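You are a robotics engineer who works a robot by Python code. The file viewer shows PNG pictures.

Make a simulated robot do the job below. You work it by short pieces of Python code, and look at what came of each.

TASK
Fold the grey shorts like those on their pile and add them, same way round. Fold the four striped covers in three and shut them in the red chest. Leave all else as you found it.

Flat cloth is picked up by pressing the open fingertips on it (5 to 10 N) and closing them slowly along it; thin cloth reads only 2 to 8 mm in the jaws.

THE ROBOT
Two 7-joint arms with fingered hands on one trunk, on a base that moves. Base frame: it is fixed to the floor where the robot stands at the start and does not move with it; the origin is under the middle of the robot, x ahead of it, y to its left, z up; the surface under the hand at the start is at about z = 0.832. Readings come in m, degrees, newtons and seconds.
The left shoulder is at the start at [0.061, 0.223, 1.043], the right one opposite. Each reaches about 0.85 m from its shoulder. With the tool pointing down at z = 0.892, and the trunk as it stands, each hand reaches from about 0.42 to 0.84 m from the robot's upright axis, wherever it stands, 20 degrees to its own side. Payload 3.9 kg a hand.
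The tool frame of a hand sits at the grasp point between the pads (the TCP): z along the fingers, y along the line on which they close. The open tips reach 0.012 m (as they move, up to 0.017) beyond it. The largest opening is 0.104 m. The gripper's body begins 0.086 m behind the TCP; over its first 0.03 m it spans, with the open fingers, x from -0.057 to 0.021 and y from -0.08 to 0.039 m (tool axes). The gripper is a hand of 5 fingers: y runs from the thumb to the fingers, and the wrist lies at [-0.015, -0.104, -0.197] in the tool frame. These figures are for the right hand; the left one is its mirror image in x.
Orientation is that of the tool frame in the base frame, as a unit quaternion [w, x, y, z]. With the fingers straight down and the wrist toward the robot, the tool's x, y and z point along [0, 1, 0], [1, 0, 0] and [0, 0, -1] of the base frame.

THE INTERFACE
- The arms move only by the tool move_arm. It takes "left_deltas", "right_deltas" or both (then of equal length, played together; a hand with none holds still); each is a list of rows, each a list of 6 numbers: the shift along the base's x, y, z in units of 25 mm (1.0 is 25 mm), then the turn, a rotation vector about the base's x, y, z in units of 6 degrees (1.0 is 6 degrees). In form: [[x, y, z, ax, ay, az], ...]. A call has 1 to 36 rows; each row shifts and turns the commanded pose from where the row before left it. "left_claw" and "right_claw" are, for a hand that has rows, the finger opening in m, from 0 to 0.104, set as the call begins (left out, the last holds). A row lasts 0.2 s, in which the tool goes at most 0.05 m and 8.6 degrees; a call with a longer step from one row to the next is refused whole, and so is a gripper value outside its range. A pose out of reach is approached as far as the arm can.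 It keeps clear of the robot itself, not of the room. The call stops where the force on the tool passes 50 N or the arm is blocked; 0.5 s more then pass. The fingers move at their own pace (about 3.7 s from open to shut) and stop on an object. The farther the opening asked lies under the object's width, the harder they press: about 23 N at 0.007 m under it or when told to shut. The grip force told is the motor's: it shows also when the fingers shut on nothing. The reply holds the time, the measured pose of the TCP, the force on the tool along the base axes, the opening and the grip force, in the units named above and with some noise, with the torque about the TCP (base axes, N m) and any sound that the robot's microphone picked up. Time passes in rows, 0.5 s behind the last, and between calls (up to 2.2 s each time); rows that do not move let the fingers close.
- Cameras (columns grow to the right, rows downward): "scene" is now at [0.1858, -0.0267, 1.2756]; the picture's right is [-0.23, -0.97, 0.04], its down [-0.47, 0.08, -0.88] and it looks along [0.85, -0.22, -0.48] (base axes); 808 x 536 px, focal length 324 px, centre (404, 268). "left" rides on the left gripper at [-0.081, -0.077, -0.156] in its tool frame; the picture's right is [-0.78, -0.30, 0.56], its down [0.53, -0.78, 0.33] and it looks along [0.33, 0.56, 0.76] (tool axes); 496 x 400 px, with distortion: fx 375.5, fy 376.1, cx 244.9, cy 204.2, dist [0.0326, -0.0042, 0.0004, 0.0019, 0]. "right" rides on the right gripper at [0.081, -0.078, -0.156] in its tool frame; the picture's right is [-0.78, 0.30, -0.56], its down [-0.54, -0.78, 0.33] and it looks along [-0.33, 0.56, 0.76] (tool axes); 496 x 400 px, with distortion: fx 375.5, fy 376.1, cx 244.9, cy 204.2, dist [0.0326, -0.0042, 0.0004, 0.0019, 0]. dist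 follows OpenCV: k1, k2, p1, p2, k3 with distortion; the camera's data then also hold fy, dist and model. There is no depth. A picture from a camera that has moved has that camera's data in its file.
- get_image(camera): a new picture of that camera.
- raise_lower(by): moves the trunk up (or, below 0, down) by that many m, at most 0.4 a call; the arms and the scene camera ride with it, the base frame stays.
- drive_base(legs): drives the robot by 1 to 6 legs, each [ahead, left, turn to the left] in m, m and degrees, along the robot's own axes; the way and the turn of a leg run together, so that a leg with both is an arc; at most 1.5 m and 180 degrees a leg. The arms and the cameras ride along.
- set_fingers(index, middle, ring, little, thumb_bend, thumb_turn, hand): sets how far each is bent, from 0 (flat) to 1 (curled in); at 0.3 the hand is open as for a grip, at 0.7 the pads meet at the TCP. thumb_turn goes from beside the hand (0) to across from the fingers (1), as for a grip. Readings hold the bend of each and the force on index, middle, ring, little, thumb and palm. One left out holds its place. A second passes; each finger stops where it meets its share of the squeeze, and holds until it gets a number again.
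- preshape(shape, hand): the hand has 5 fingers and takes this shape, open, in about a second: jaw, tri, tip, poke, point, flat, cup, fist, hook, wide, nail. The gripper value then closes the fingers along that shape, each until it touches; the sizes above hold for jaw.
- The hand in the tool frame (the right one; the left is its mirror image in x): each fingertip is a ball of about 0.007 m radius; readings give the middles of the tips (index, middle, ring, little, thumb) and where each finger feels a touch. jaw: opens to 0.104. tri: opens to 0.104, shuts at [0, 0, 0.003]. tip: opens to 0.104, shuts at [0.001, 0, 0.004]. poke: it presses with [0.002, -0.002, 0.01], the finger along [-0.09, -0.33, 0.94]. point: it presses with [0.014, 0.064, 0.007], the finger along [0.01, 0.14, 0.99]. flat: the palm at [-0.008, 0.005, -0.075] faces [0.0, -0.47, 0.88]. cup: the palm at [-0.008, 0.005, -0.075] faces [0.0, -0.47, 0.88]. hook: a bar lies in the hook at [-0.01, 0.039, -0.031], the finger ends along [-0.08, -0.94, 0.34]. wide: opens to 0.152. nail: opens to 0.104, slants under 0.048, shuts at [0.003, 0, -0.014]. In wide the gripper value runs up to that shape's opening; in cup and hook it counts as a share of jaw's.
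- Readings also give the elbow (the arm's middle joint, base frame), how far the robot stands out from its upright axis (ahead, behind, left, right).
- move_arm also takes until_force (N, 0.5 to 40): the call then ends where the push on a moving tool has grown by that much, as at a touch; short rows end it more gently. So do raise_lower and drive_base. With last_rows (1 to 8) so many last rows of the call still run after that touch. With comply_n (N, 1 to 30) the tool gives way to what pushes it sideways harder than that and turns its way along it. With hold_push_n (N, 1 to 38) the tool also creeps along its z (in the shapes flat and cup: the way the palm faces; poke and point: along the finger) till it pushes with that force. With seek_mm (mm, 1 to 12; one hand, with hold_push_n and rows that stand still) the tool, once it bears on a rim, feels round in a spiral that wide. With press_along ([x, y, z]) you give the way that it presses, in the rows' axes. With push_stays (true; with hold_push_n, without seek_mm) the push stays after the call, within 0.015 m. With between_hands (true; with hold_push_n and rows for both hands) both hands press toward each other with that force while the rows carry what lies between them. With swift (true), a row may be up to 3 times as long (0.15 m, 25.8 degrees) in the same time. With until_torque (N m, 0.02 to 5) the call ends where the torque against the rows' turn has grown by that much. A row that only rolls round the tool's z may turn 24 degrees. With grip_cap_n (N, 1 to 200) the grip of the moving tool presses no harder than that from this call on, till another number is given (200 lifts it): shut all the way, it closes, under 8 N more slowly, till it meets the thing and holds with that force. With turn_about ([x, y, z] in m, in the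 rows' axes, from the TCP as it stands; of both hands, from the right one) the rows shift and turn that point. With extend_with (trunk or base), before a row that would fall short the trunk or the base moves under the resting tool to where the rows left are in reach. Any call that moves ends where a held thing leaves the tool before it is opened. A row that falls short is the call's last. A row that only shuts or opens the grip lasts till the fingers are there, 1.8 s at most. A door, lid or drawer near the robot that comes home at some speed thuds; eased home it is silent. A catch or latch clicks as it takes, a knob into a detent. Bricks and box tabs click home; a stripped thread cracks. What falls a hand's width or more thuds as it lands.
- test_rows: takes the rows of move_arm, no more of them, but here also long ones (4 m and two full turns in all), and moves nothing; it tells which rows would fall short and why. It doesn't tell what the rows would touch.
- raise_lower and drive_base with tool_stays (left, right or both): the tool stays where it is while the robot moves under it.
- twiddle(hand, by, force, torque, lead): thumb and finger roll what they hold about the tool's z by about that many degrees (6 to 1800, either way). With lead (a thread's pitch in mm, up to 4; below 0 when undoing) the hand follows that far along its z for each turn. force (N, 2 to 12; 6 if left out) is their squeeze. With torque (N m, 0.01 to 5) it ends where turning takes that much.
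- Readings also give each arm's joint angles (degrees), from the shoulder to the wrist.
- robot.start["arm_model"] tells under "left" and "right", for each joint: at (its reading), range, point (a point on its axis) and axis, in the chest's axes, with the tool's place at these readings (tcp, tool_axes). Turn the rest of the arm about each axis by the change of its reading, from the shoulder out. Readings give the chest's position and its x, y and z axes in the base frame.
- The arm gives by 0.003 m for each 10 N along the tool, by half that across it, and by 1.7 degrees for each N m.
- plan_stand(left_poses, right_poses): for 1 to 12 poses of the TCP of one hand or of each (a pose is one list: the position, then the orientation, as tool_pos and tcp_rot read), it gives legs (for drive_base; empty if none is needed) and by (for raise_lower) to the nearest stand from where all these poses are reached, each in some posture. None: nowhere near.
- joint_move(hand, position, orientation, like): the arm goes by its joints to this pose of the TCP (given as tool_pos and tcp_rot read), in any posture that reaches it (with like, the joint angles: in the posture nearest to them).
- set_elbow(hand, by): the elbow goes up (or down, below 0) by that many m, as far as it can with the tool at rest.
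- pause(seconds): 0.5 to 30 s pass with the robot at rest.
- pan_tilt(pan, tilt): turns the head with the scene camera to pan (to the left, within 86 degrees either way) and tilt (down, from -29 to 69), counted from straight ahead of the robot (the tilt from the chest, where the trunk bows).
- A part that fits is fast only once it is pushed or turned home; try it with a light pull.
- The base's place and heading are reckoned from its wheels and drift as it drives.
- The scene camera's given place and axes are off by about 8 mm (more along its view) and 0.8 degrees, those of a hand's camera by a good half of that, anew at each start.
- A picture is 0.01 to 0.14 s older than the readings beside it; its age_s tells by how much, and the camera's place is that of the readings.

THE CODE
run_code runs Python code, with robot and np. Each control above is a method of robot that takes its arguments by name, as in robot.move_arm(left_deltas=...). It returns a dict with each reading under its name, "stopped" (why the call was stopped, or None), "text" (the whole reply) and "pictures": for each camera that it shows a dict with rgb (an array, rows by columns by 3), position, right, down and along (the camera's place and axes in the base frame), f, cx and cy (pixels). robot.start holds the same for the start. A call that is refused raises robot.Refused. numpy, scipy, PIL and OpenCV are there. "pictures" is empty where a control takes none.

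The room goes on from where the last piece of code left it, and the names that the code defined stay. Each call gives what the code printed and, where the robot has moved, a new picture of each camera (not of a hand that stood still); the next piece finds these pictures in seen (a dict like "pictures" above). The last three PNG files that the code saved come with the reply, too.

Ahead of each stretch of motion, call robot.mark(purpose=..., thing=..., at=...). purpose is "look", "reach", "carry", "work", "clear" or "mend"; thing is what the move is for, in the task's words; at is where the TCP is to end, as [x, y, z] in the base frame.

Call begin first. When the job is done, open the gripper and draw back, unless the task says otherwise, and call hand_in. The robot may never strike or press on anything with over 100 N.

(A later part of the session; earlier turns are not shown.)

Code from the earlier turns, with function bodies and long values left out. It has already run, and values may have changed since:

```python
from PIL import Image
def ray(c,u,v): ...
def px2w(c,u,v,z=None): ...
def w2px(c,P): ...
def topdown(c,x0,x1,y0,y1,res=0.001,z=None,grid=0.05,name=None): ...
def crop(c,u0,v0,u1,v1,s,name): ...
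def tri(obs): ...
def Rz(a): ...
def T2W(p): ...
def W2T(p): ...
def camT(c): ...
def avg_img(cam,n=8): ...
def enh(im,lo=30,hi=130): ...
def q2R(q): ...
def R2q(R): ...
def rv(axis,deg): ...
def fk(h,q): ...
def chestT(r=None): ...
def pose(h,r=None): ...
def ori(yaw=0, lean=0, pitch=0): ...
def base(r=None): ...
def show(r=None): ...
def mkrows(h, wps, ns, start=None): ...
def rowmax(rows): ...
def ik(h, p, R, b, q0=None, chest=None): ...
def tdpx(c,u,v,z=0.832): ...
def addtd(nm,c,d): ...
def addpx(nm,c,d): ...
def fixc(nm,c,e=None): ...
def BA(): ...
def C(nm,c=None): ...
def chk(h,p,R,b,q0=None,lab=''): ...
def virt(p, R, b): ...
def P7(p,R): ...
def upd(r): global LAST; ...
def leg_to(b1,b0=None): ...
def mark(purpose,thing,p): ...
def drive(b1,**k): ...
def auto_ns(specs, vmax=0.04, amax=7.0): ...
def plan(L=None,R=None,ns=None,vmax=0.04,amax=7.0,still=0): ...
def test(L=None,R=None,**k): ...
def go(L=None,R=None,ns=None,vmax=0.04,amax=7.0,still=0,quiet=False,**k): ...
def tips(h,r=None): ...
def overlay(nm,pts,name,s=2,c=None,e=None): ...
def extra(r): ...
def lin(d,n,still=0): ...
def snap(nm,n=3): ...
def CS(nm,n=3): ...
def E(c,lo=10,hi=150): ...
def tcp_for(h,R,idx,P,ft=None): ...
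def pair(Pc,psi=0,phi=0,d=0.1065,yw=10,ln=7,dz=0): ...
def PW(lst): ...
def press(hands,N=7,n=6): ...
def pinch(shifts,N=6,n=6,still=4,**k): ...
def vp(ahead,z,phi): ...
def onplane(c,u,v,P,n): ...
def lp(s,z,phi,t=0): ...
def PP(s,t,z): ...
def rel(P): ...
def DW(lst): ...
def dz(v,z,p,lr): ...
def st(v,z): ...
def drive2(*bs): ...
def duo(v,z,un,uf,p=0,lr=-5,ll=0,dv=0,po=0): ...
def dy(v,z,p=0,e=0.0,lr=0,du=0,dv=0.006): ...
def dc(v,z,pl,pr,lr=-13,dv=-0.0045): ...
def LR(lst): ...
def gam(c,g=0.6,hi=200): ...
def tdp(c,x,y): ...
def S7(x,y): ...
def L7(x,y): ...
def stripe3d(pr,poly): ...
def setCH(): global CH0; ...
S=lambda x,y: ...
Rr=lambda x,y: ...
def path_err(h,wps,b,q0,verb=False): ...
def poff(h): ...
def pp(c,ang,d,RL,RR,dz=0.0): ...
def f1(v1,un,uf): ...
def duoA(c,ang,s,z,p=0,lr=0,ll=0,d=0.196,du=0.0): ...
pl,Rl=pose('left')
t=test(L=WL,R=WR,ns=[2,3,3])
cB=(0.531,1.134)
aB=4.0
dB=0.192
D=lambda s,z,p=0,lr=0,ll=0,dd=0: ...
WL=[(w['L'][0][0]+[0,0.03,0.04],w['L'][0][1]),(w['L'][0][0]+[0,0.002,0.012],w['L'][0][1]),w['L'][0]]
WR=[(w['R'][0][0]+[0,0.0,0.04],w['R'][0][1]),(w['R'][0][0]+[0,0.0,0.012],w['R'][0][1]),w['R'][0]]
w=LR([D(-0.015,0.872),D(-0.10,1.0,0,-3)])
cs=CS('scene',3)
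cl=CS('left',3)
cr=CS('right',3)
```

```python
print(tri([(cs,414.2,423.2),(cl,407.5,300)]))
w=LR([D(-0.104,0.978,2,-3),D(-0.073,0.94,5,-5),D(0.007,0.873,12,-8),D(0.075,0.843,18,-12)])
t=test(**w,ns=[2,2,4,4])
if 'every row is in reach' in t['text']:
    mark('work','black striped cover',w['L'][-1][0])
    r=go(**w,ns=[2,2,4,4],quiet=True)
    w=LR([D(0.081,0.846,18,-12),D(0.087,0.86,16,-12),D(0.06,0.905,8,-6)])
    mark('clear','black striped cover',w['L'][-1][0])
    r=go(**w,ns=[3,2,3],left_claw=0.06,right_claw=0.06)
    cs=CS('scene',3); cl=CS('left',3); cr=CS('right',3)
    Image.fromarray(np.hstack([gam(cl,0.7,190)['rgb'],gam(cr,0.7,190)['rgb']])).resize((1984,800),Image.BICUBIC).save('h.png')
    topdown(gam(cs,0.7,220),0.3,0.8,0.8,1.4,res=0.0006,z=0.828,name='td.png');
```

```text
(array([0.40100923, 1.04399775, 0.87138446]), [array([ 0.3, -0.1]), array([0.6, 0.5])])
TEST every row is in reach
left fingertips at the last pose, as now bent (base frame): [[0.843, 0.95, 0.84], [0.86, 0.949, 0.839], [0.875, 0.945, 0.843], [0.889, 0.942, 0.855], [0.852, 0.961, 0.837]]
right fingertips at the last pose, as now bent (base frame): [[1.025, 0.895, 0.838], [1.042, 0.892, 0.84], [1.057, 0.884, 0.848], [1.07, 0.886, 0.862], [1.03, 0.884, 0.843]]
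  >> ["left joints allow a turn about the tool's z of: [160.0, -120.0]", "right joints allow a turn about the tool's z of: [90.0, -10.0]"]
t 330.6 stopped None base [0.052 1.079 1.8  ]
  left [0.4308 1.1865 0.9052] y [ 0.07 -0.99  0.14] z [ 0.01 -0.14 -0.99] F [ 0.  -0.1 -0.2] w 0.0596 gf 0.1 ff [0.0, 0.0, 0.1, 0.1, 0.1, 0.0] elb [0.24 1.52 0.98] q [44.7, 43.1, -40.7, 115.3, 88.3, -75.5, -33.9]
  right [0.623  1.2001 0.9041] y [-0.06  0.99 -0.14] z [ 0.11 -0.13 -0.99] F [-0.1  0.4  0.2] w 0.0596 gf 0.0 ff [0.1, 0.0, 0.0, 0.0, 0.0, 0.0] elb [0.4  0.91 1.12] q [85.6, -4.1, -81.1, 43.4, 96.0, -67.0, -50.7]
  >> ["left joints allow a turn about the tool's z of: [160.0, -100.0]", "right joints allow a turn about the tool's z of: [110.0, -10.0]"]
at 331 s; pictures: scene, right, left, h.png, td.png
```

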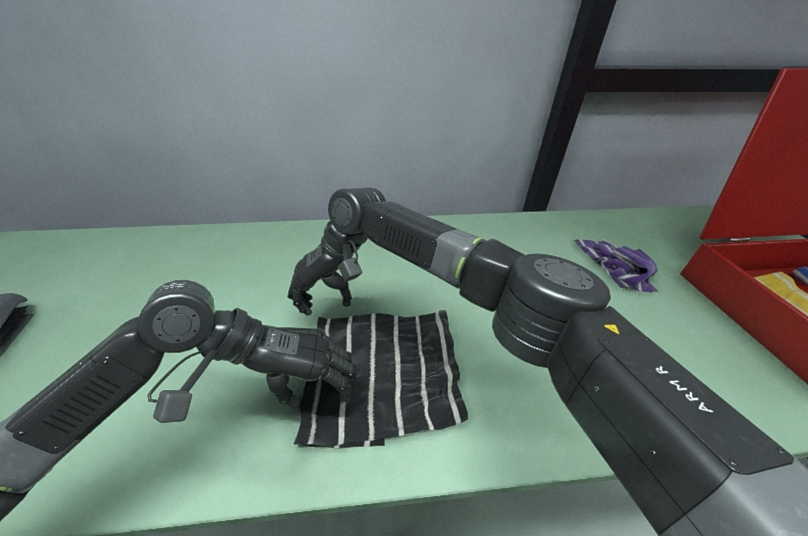

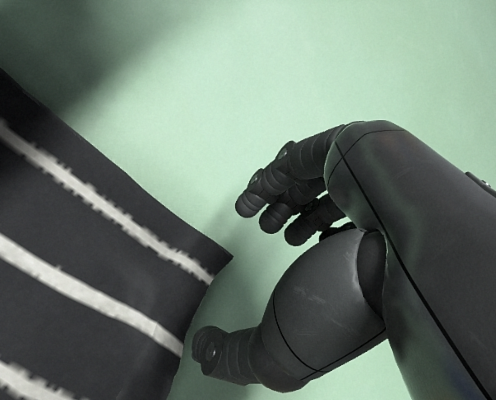

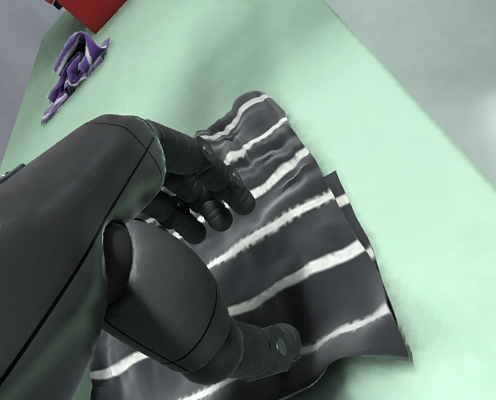

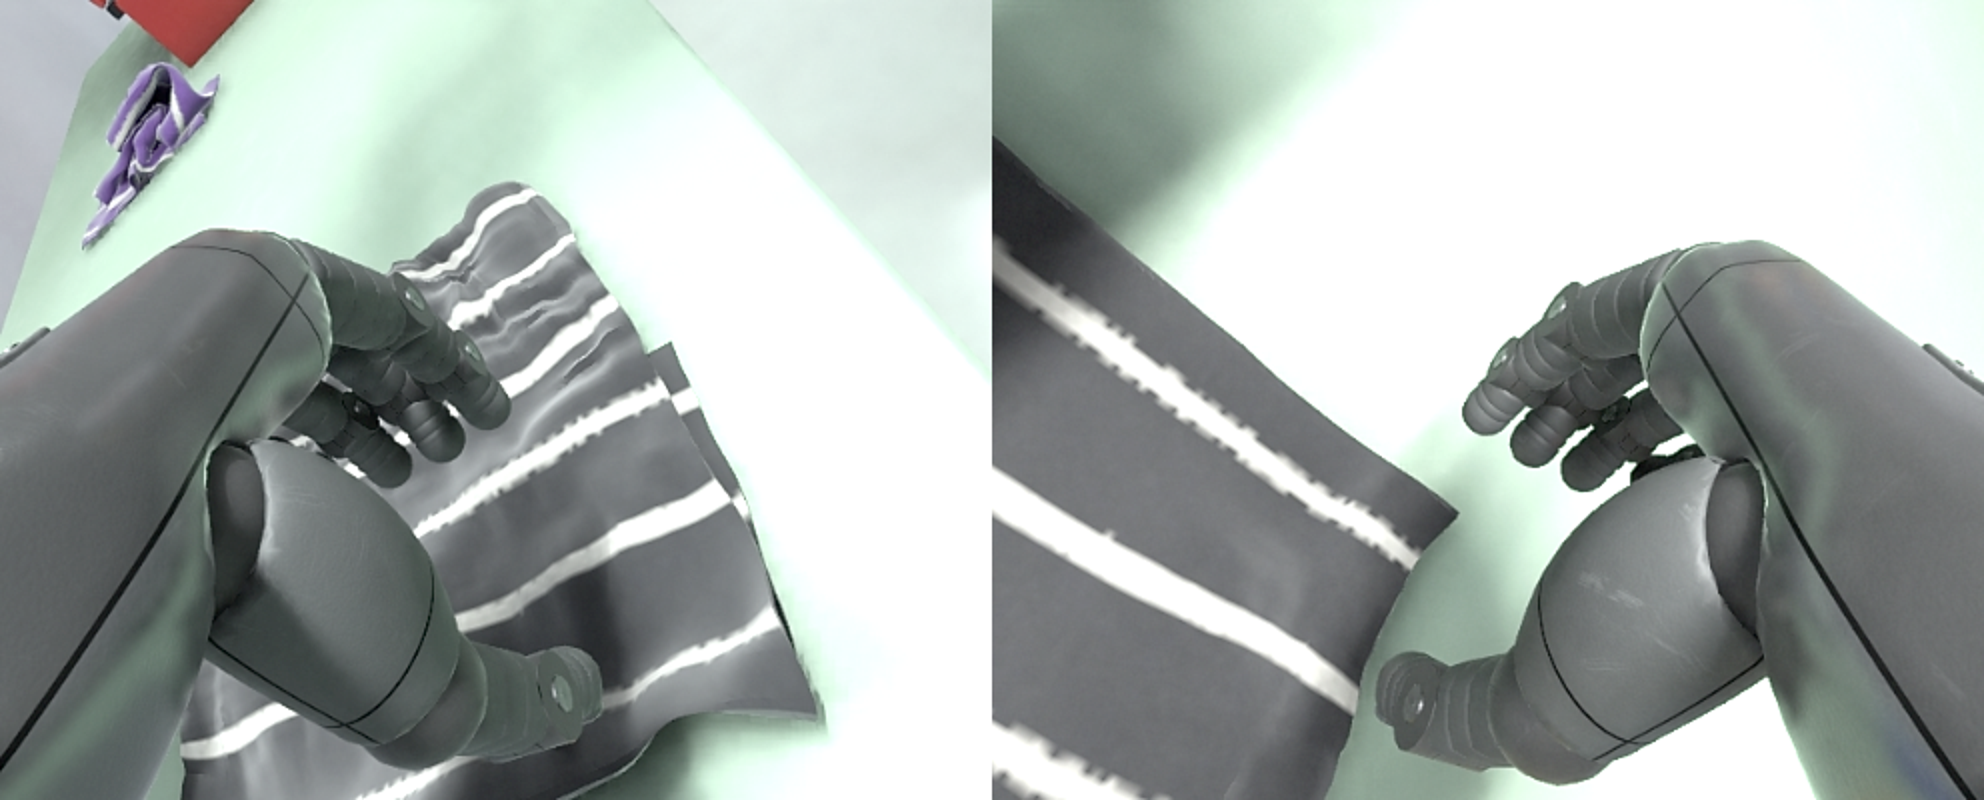

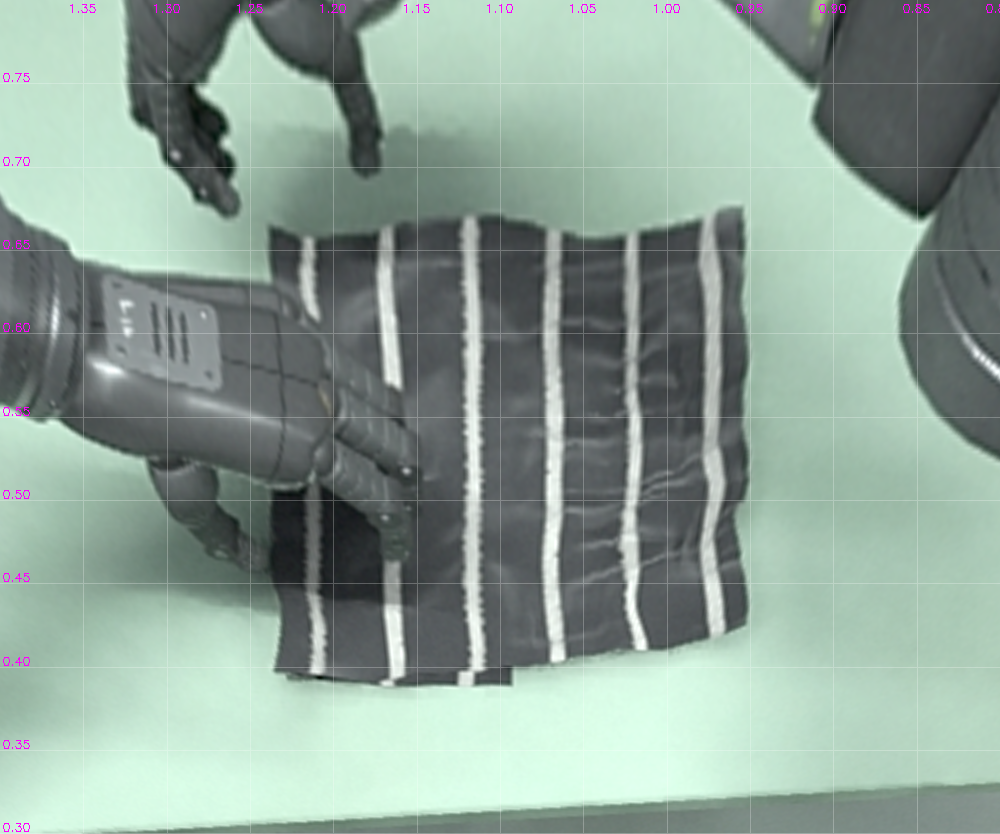

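```python
cB=(0.528,1.096); aB=0.7; dB=0.199
w=LR([D(0.03,0.885,3,-2),D(0.002,0.852),D(0,0.840)])
mark('reach','black striped cover',w['L'][-1][0])
go(**w,ns=[3,2,2],quiet=True)
press(['left','right'],9,5)
r=pinch({'left':[0,0,0],'right':[0,0,0]},N=9,n=6,still=3)
w=LR([D(0,0.87),D(-0.005,0.96,0,-4),D(-0.02,1.10,0,-9,du if False else 0)]) if False else LR([D(0,0.87),D(-0.005,0.96,0,-4),D(-0.02,1.10,0,-9)])
mark('carry','black striped cover',w['L'][-1][0])
r=go(**w,ns=[3,3,4],still=2)
cs=CS('scene',3); crop(gam(cs,0.6,200),260,150,540,420,4,'s.png')
cl=CS('left',3); cr=CS('right',3)
Image.fromarray(np.hstack([gam(cl,0.7,190)['rgb'],gam(cr,0.7,190)['rgb']])).resize((1984,800),Image.BICUBIC).save('h.png')
```

```text
>> ["left joints allow a turn about the tool's z of: [170.0, -100.0]", "right joints allow a turn about the tool's z of: [170.0, -20.0]"]
t 334.5 stopped None base [0.052 1.079 1.8  ]
  left [0.4288 1.095  0.8324] y [ 0.01 -1.    0.  ] z [ 0. -0. -1.] F [-0.5  1.4 10.2] w 0.0602 gf 0.0 ff [0.1, 0.1, 0.0, 0.0, 0.1, 0.0] elb [0.28 1.44 0.95] q [47.3, 27.4, -55.5, 107.8, 70.7, -75.2, -28.6]
  right [0.6275 1.0993 0.8323] y [-0.01  1.    0.01] z [ 0.01  0.01 -1.  ] F [0.7 0.1 8.3] w 0.0584 gf 0.0 ff [0.1, 0.0, 0.0, 0.0, 0.1, 0.0] elb [0.39 0.82 1.06] q [75.0, 11.4, -76.1, 50.0, 101.9, -64.2, -60.6]
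  >> ['left_mean force: [-0.08, 0.23, 5.84]', 'right_mean force: [0.32, 0.13, 4.42]']
t 339.3 stopped None base [0.052 1.079 1.8  ]
  left [0.4292 1.095  0.8328] y [ 0.01 -1.    0.  ] z [ 0. -0. -1.] F [ 1.2 -1.1  8.9] w 0.0 gf 23.6 ff [0.0, 0.0, 0.1, 0.0, 0.0, 0.0] elb [0.28 1.44 0.95] q [47.3, 27.5, -55.4, 107.9, 70.7, -75.2, -28.6]
  right [0.6274 1.0989 0.8334] y [-0.01  1.    0.  ] z [ 0.01  0.   -1.  ] F [-0.2  0.9  8.8] w 0.0 gf 22.7 ff [0.0, 0.1, 0.0, 0.0, 0.0, 0.0] elb [0.39 0.82 1.06] q [75.2, 11.3, -76.2, 49.9, 101.7, -64.6, -60.3]
  >> ['left_mean force: [0.16, -0.41, 8.56]', 'right_mean force: [0.31, 0.69, 8.73]']
t 342.2 stopped None base [0.052 1.079 1.8  ]
  left [0.4281 1.0753 1.0951] y [ 0.01 -1.   -0.01] z [-0.    0.01 -1.  ] F [ 0.6 -0.3 -0.3] w 0.0 gf 23.2 ff [0.0, 0.0, 0.1, 0.0, 0.0, 0.0] elb [0.38 1.39 1.09] q [78.6, 16.6, -43.8, 105.5, 91.1, -97.4, -7.1]
  right [0.6272 1.0754 1.0946] y [-0.01  1.   -0.  ] z [ 0.15  0.   -0.99] F [-0.5  0.5 -0.1] w 0.0 gf 22.9 ff [0.0, 0.1, 0.0, 0.0, 0.0, 0.1] elb [0.4  0.78 1.18] q [97.5, 17.9, -69.1, 62.8, 103.6, -79.4, -45.8]
  >> ['left_mean force: [0.35, -0.37, -0.08]', 'right_mean force: [-0.27, 0.44, 0.17]', "left joints allow a turn about the tool's z of: [150.0, -200.0]", "right joints allow a turn about the tool's z of: [110.0, -40.0]"]
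at 344 s; pictures: scene, right, left, s.png, h.png
```

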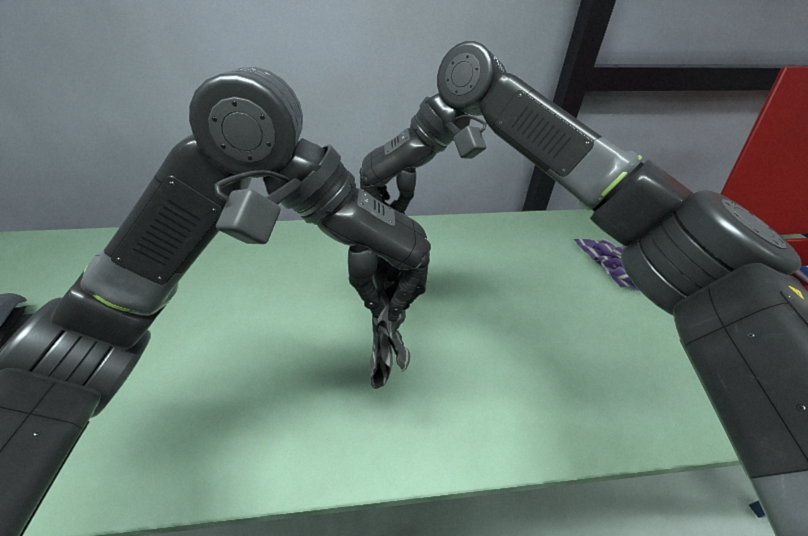

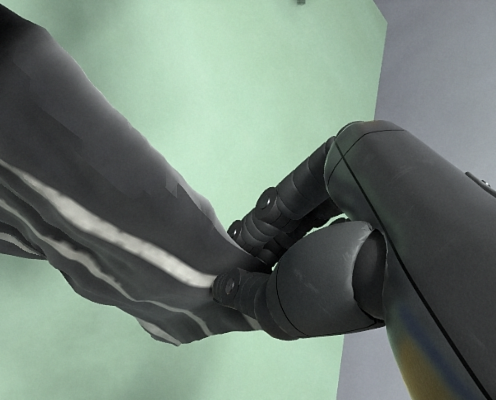

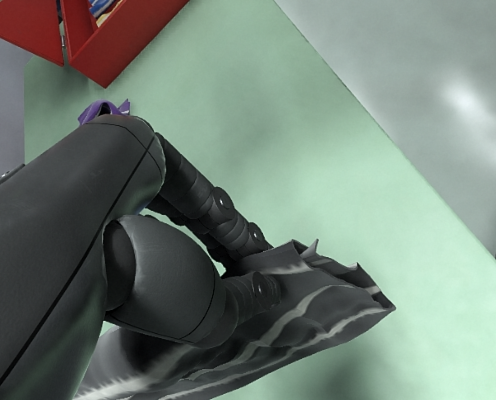

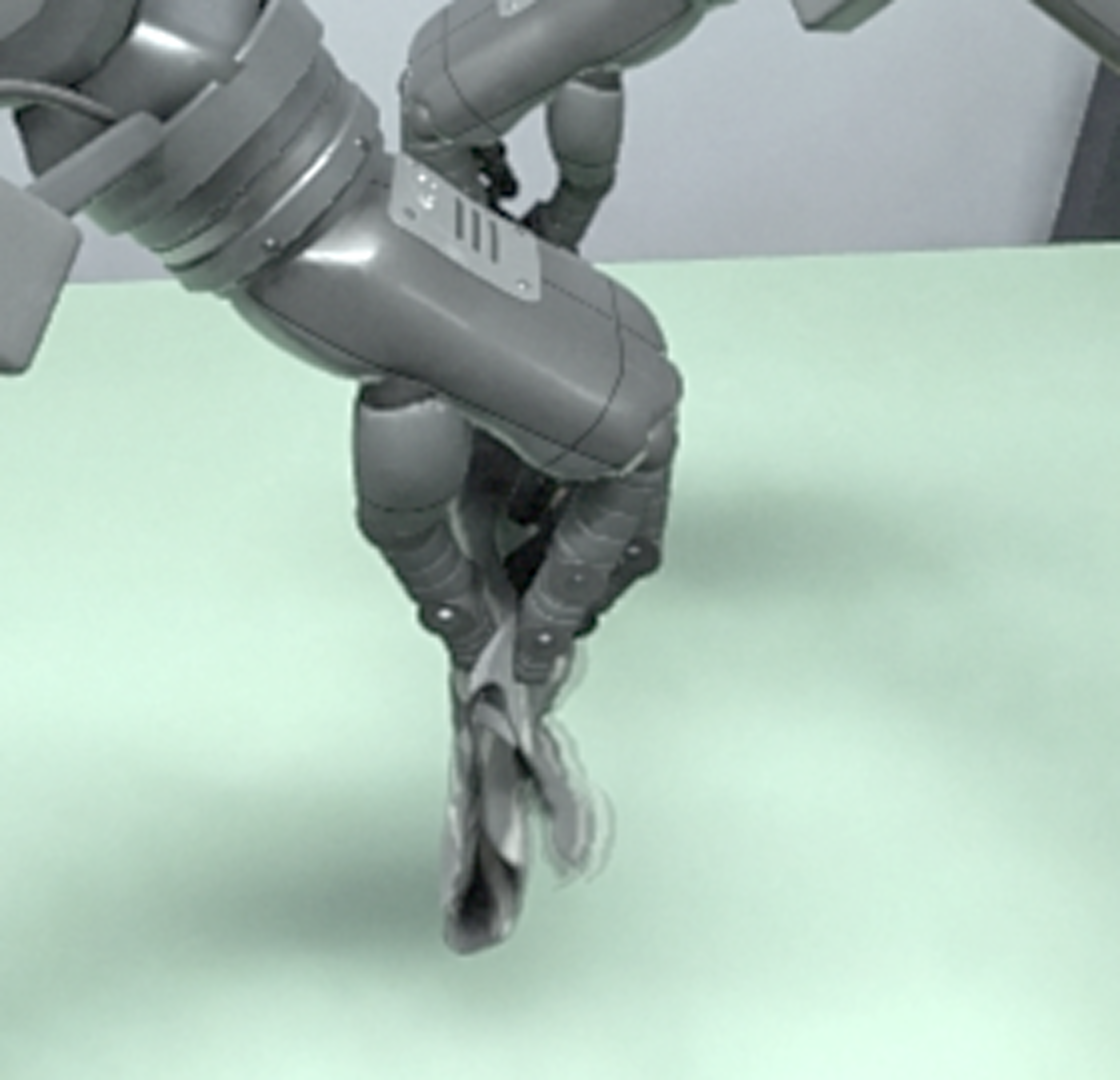

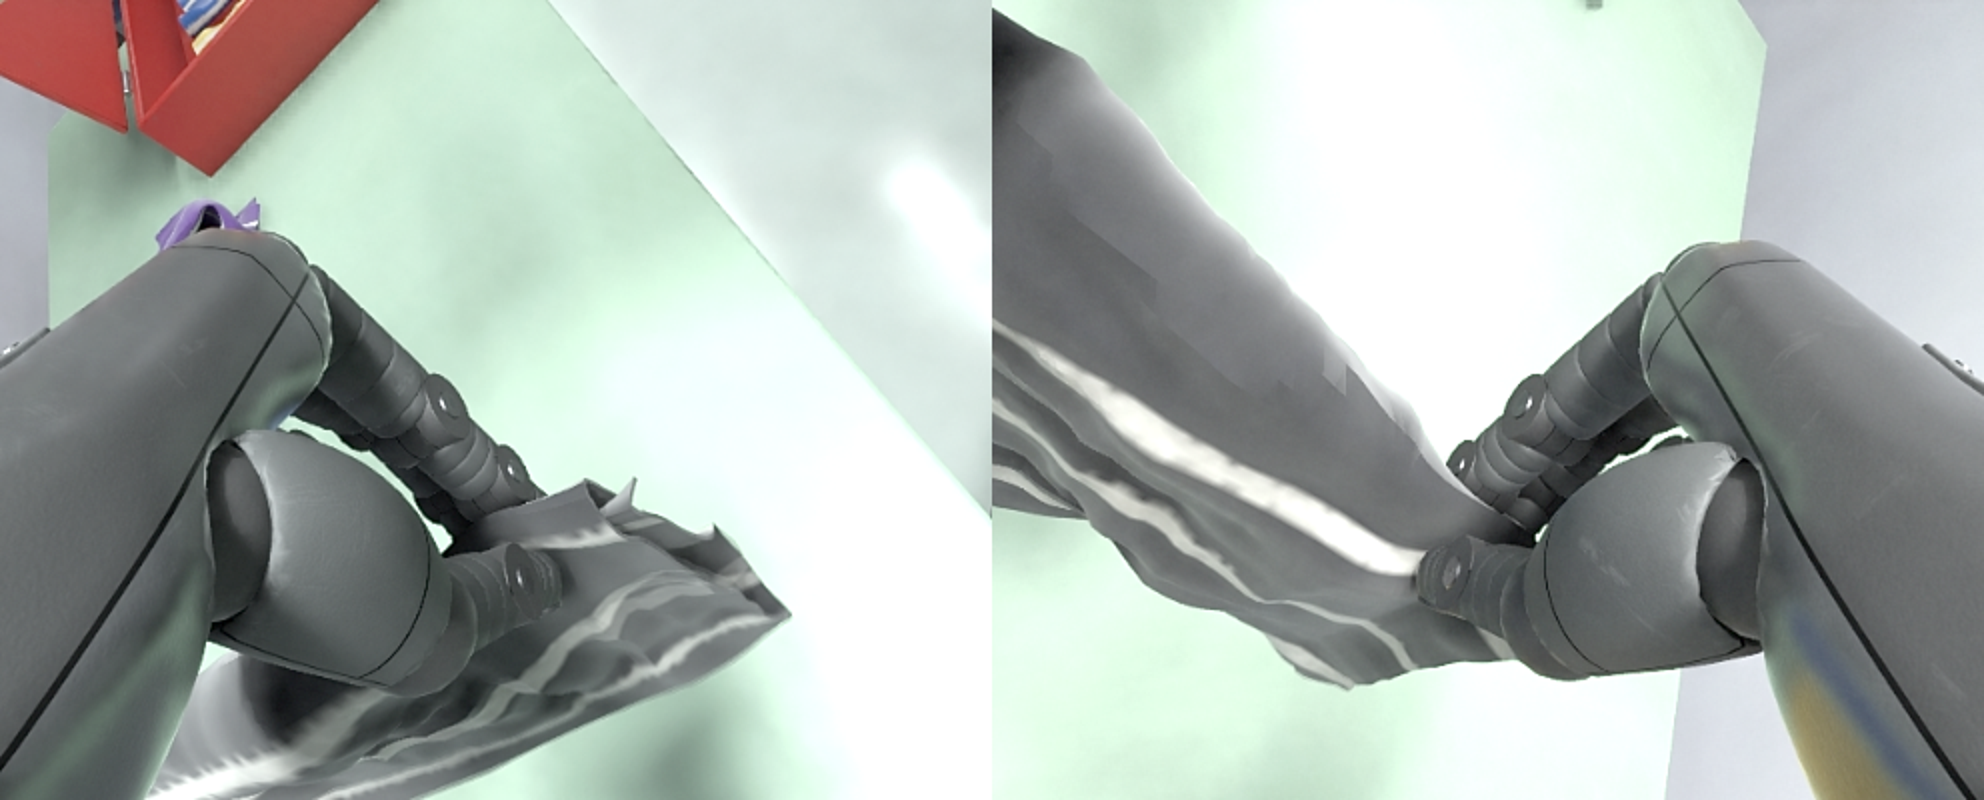

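```python
mark('carry','black striped cover',[0.475,-0.03,1.095])
r=drive((0.10,-0.06,6.5)); show(); extra(r)
cs=CS('scene',3); crop(gam(cs,0.7,220),100,100,708,536,2,'s.png')
cl=CS('left',3); cr=CS('right',3)
Image.fromarray(np.hstack([gam(cl,0.8,220)['rgb'],gam(cr,0.8,220)['rgb']])).resize((1984,800),Image.BICUBIC).save('h.png')
topdown(gam(cs,0.7,220),0.35,0.9,-0.3,0.35,res=0.0006,z=0.918,name='td.png');
```

```text
t 350.2 stopped None base [ 0.087 -0.07   5.7  ]
  left [ 0.4637 -0.0489  1.0948] y [ 0.08 -1.   -0.01] z [-0.    0.01 -1.  ] F [ 0.7 -0.3 -0.2] w 0.0 gf 22.5 ff [0.0, 0.0, 0.0, 0.0, 0.0, 0.0] elb [0.39 0.26 1.09] q [78.5, 16.7, -43.9, 105.5, 91.1, -97.4, -7.1]
  right [ 0.6624 -0.0345  1.0941] y [-0.09  1.   -0.  ] z [ 0.15  0.01 -0.99] F [-0.4  0.3  0. ] w 0.0 gf 22.5 ff [0.0, 0.0, 0.0, 0.0, 0.1, 0.0] elb [ 0.46 -0.34  1.18] q [97.4, 18.0, -69.2, 63.2, 103.2, -79.1, -45.7]
at 351 s; pictures: scene, right, left, s.png, h.png, td.png
```

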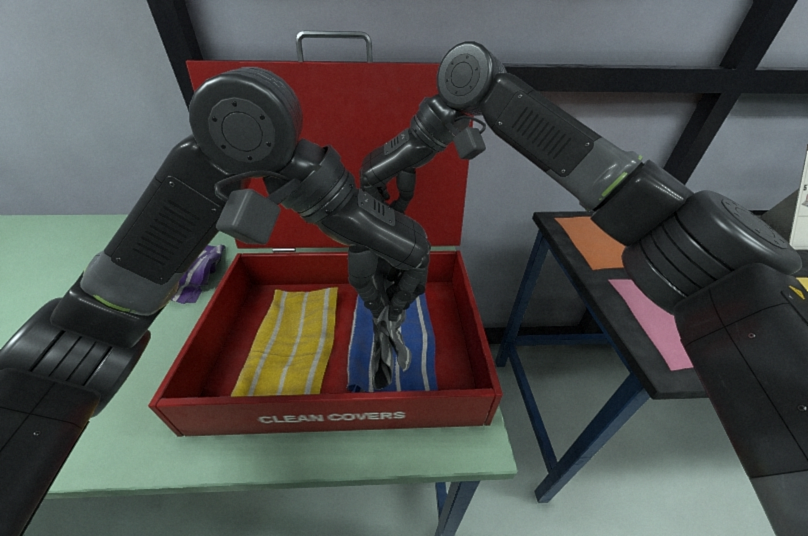

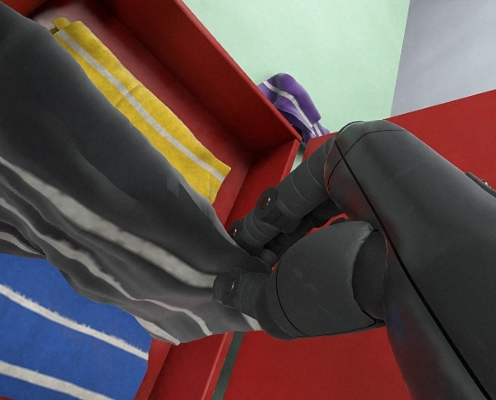

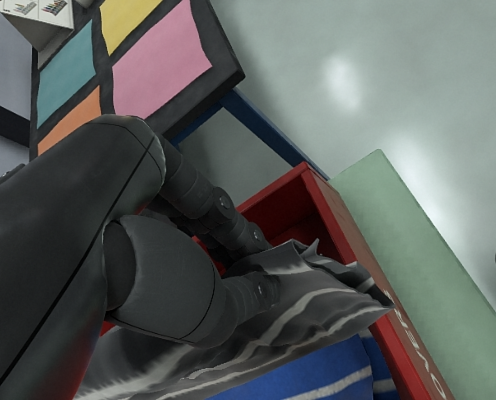

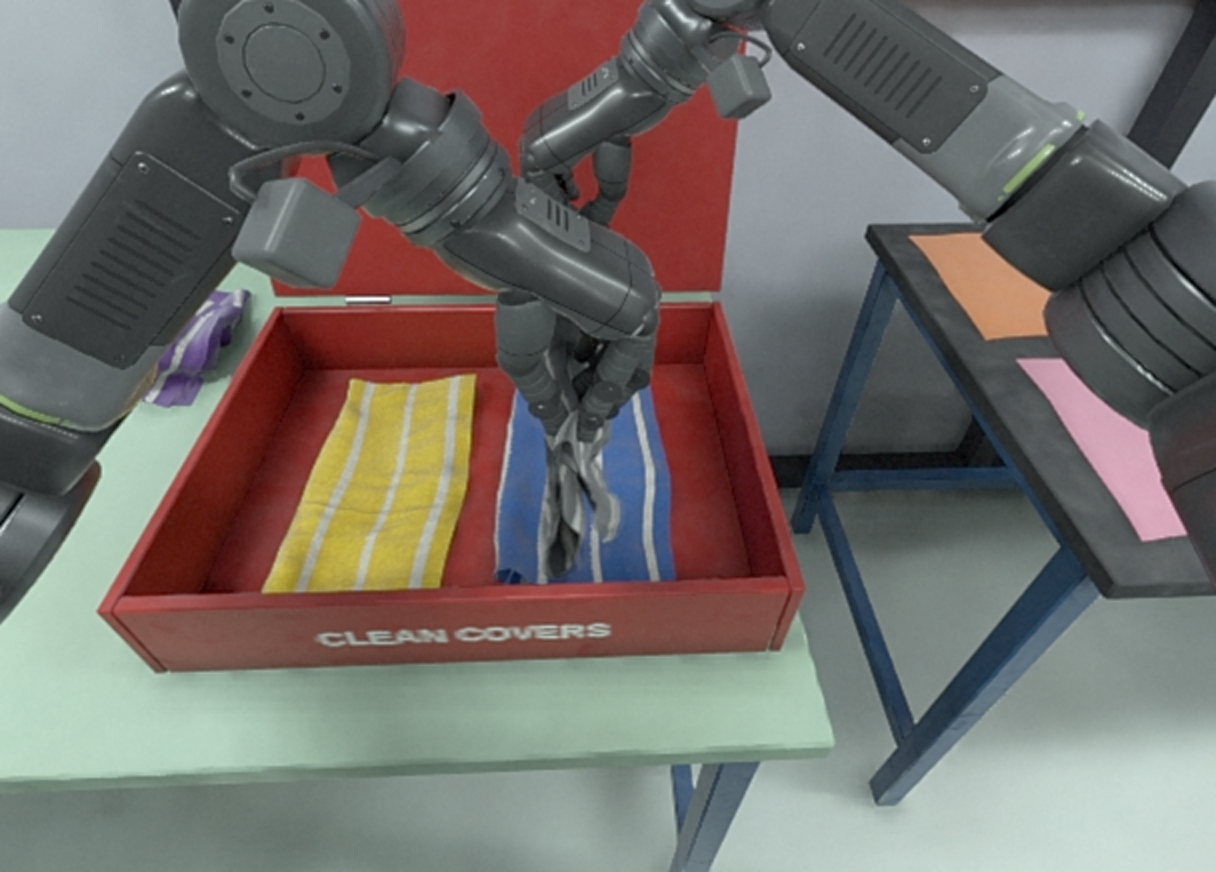

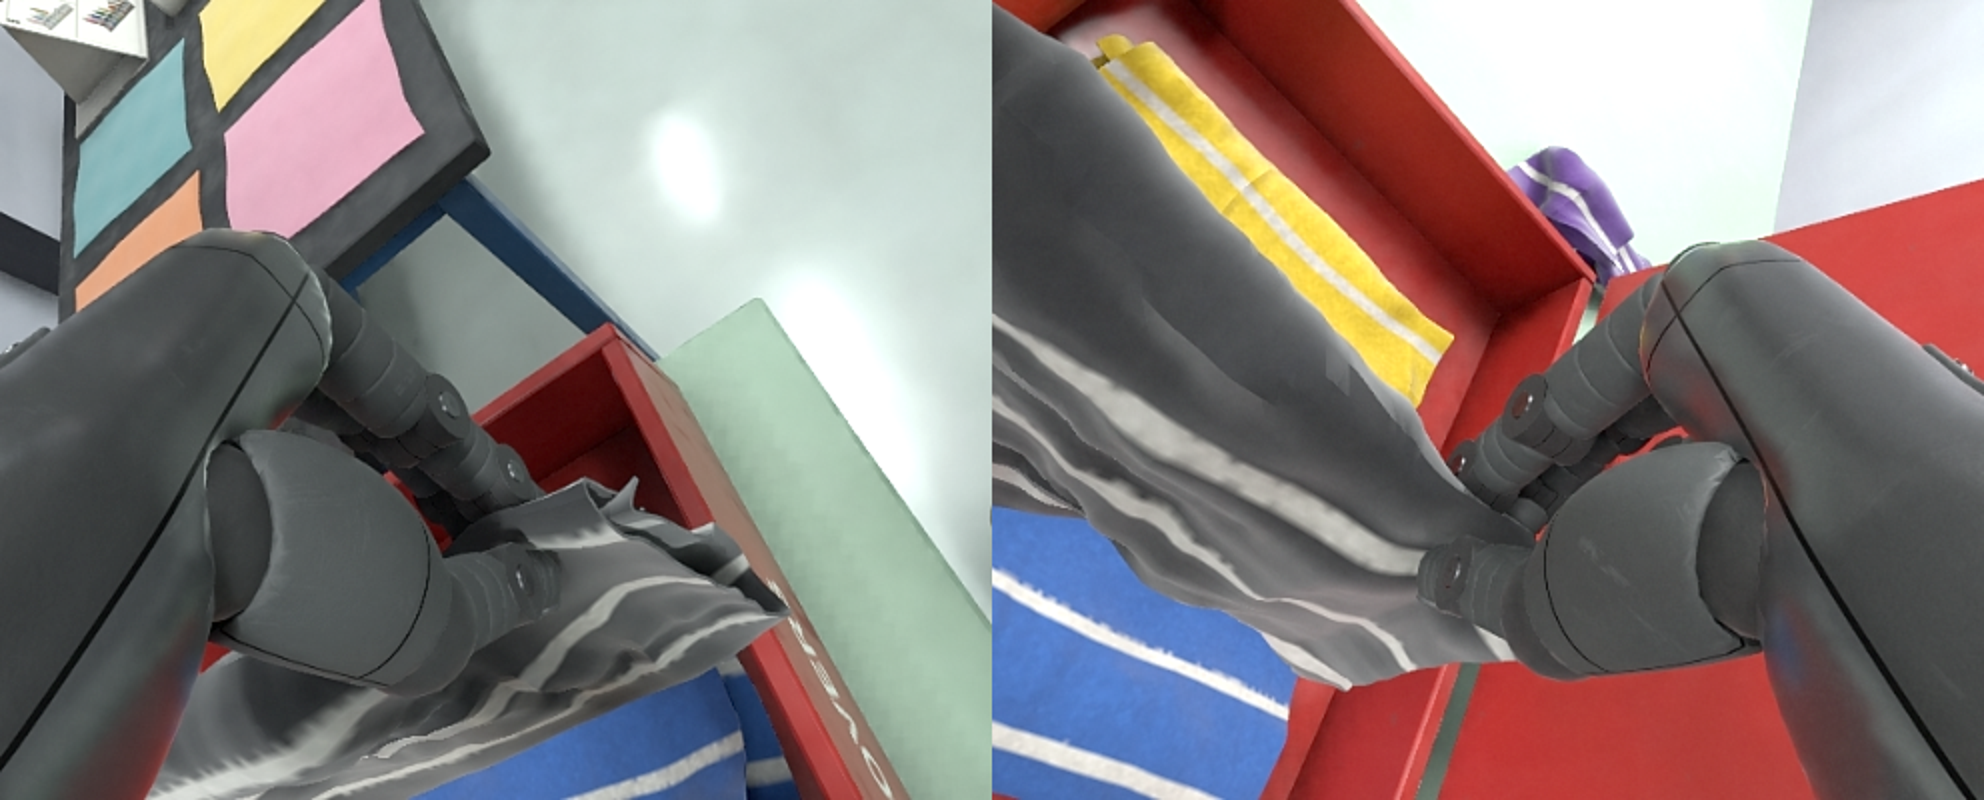

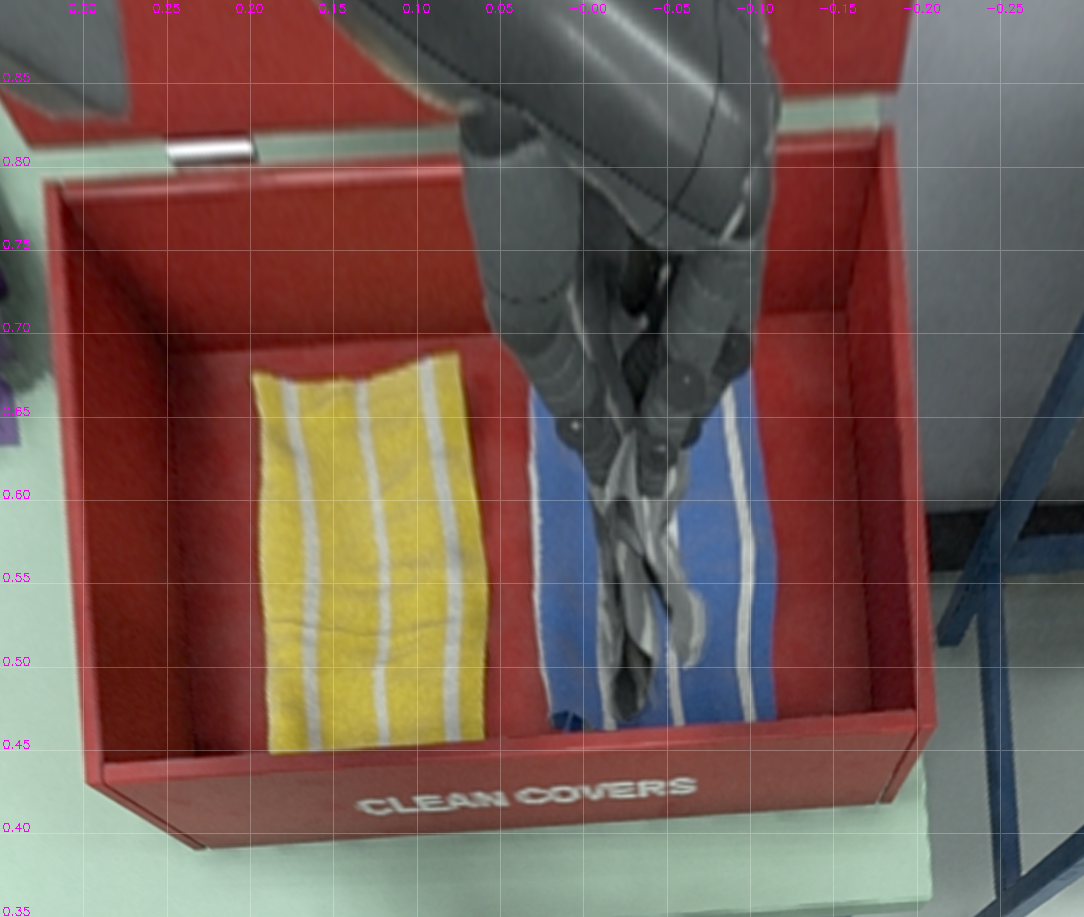

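```python
print(tri([(cs,382.5,387.5),(cl,394,307.5)]))
print(tri([(cs,406,370),(cl,357,262.5)]))
print(tri([(cs,100+475/2,100+375/2),(cr,1420/2-496,403/2)]), tri([(cs,100+350/2,100+380/2),(cr,1452/2-496,338/2)]))
cB=(0.629,-0.04); aB=3.8; dB=0.199
WP=[D(-0.06,1.06,0,-12),D(-0.092,1.0,0,-13),D(-0.088,0.978,2,-14),D(-0.055,0.945,5,-14),D(0.0,0.903,10,-15),D(0.035,0.884,14,-16)]
w=LR(WP); t=test(**w,ns=[3,3,1,2,3,3])
```

```text
(array([ 0.43473493, -0.0345634 ,  0.97355768]), [array([-2. ,  1.5]), array([-4.3, -2.8])])
(array([ 0.43917837, -0.06402758,  1.0064675 ]), [array([-2.7,  2.5]), array([-6.3, -3.4])])
(array([0.6929087 , 0.08650035, 0.93248128]), [array([-5.9, -7.9]), array([-18.3,   6. ])]) (array([0.7436833 , 0.23730223, 0.84855897]), [array([0.4, 0.5]), array([ 0.9, -0.4])])
TEST every row is in reach
left fingertips at the last pose, as now bent (base frame): [[0.478, -0.209, 0.881], [0.491, -0.214, 0.881], [0.511, -0.218, 0.884], [0.525, -0.222, 0.896], [0.488, -0.198, 0.878]]
right fingertips at the last pose, as now bent (base frame): [[0.67, -0.266, 0.876], [0.686, -0.27, 0.882], [0.698, -0.279, 0.891], [0.71, -0.278, 0.906], [0.67, -0.281, 0.882]]
at 351 s; pictures: scene
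```

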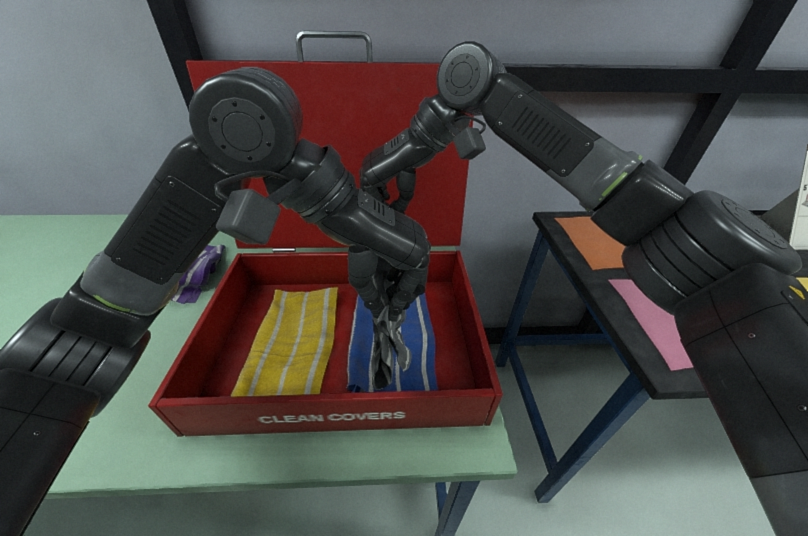

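```python
mark('carry','black striped cover',w['L'][-1][0])
r=go(**w,ns=[4,4,2,2,3,3])
cs=CS('scene',3); crop(gam(cs,0.6,200),250,200,550,440,4,'s.png')
cl=CS('left',3); cr=CS('right',3)
Image.fromarray(np.hstack([gam(cl,0.7,190)['rgb'],gam(cr,0.7,190)['rgb']])).resize((1984,800),Image.BICUBIC).save('h.png')
```

```text
t 356.0 stopped None base [ 0.087 -0.07   5.7  ]
  left [ 0.5274 -0.0129  0.8843] y [ 0.06 -0.97  0.24] z [ 0.01 -0.24 -0.97] F [ 0.4 -0.2 -0.4] w 0.0 gf 22.7 ff [0.1, 0.1, 0.0, 0.1, 0.0, 0.0] elb [0.3  0.31 0.96] q [50.7, 28.1, -47.0, 95.9, 88.4, -72.2, -44.4]
  right [0.726  0.0012 0.884 ] y [ 0.    0.97 -0.23] z [ 0.29 -0.22 -0.93] F [-0.8  0.6  0. ] w 0.0 gf 23.1 ff [0.1, 0.1, 0.0, 0.0, 0.0, 0.0] elb [ 0.46 -0.26  1.11] q [84.2, 3.7, -81.4, 45.0, 85.5, -62.1, -52.8]
  >> ["left joints allow a turn about the tool's z of: [110.0, -120.0]", "right joints allow a turn about the tool's z of: [90.0, -10.0]"]
at 356 s; pictures: scene, right, left, s.png, h.png
```

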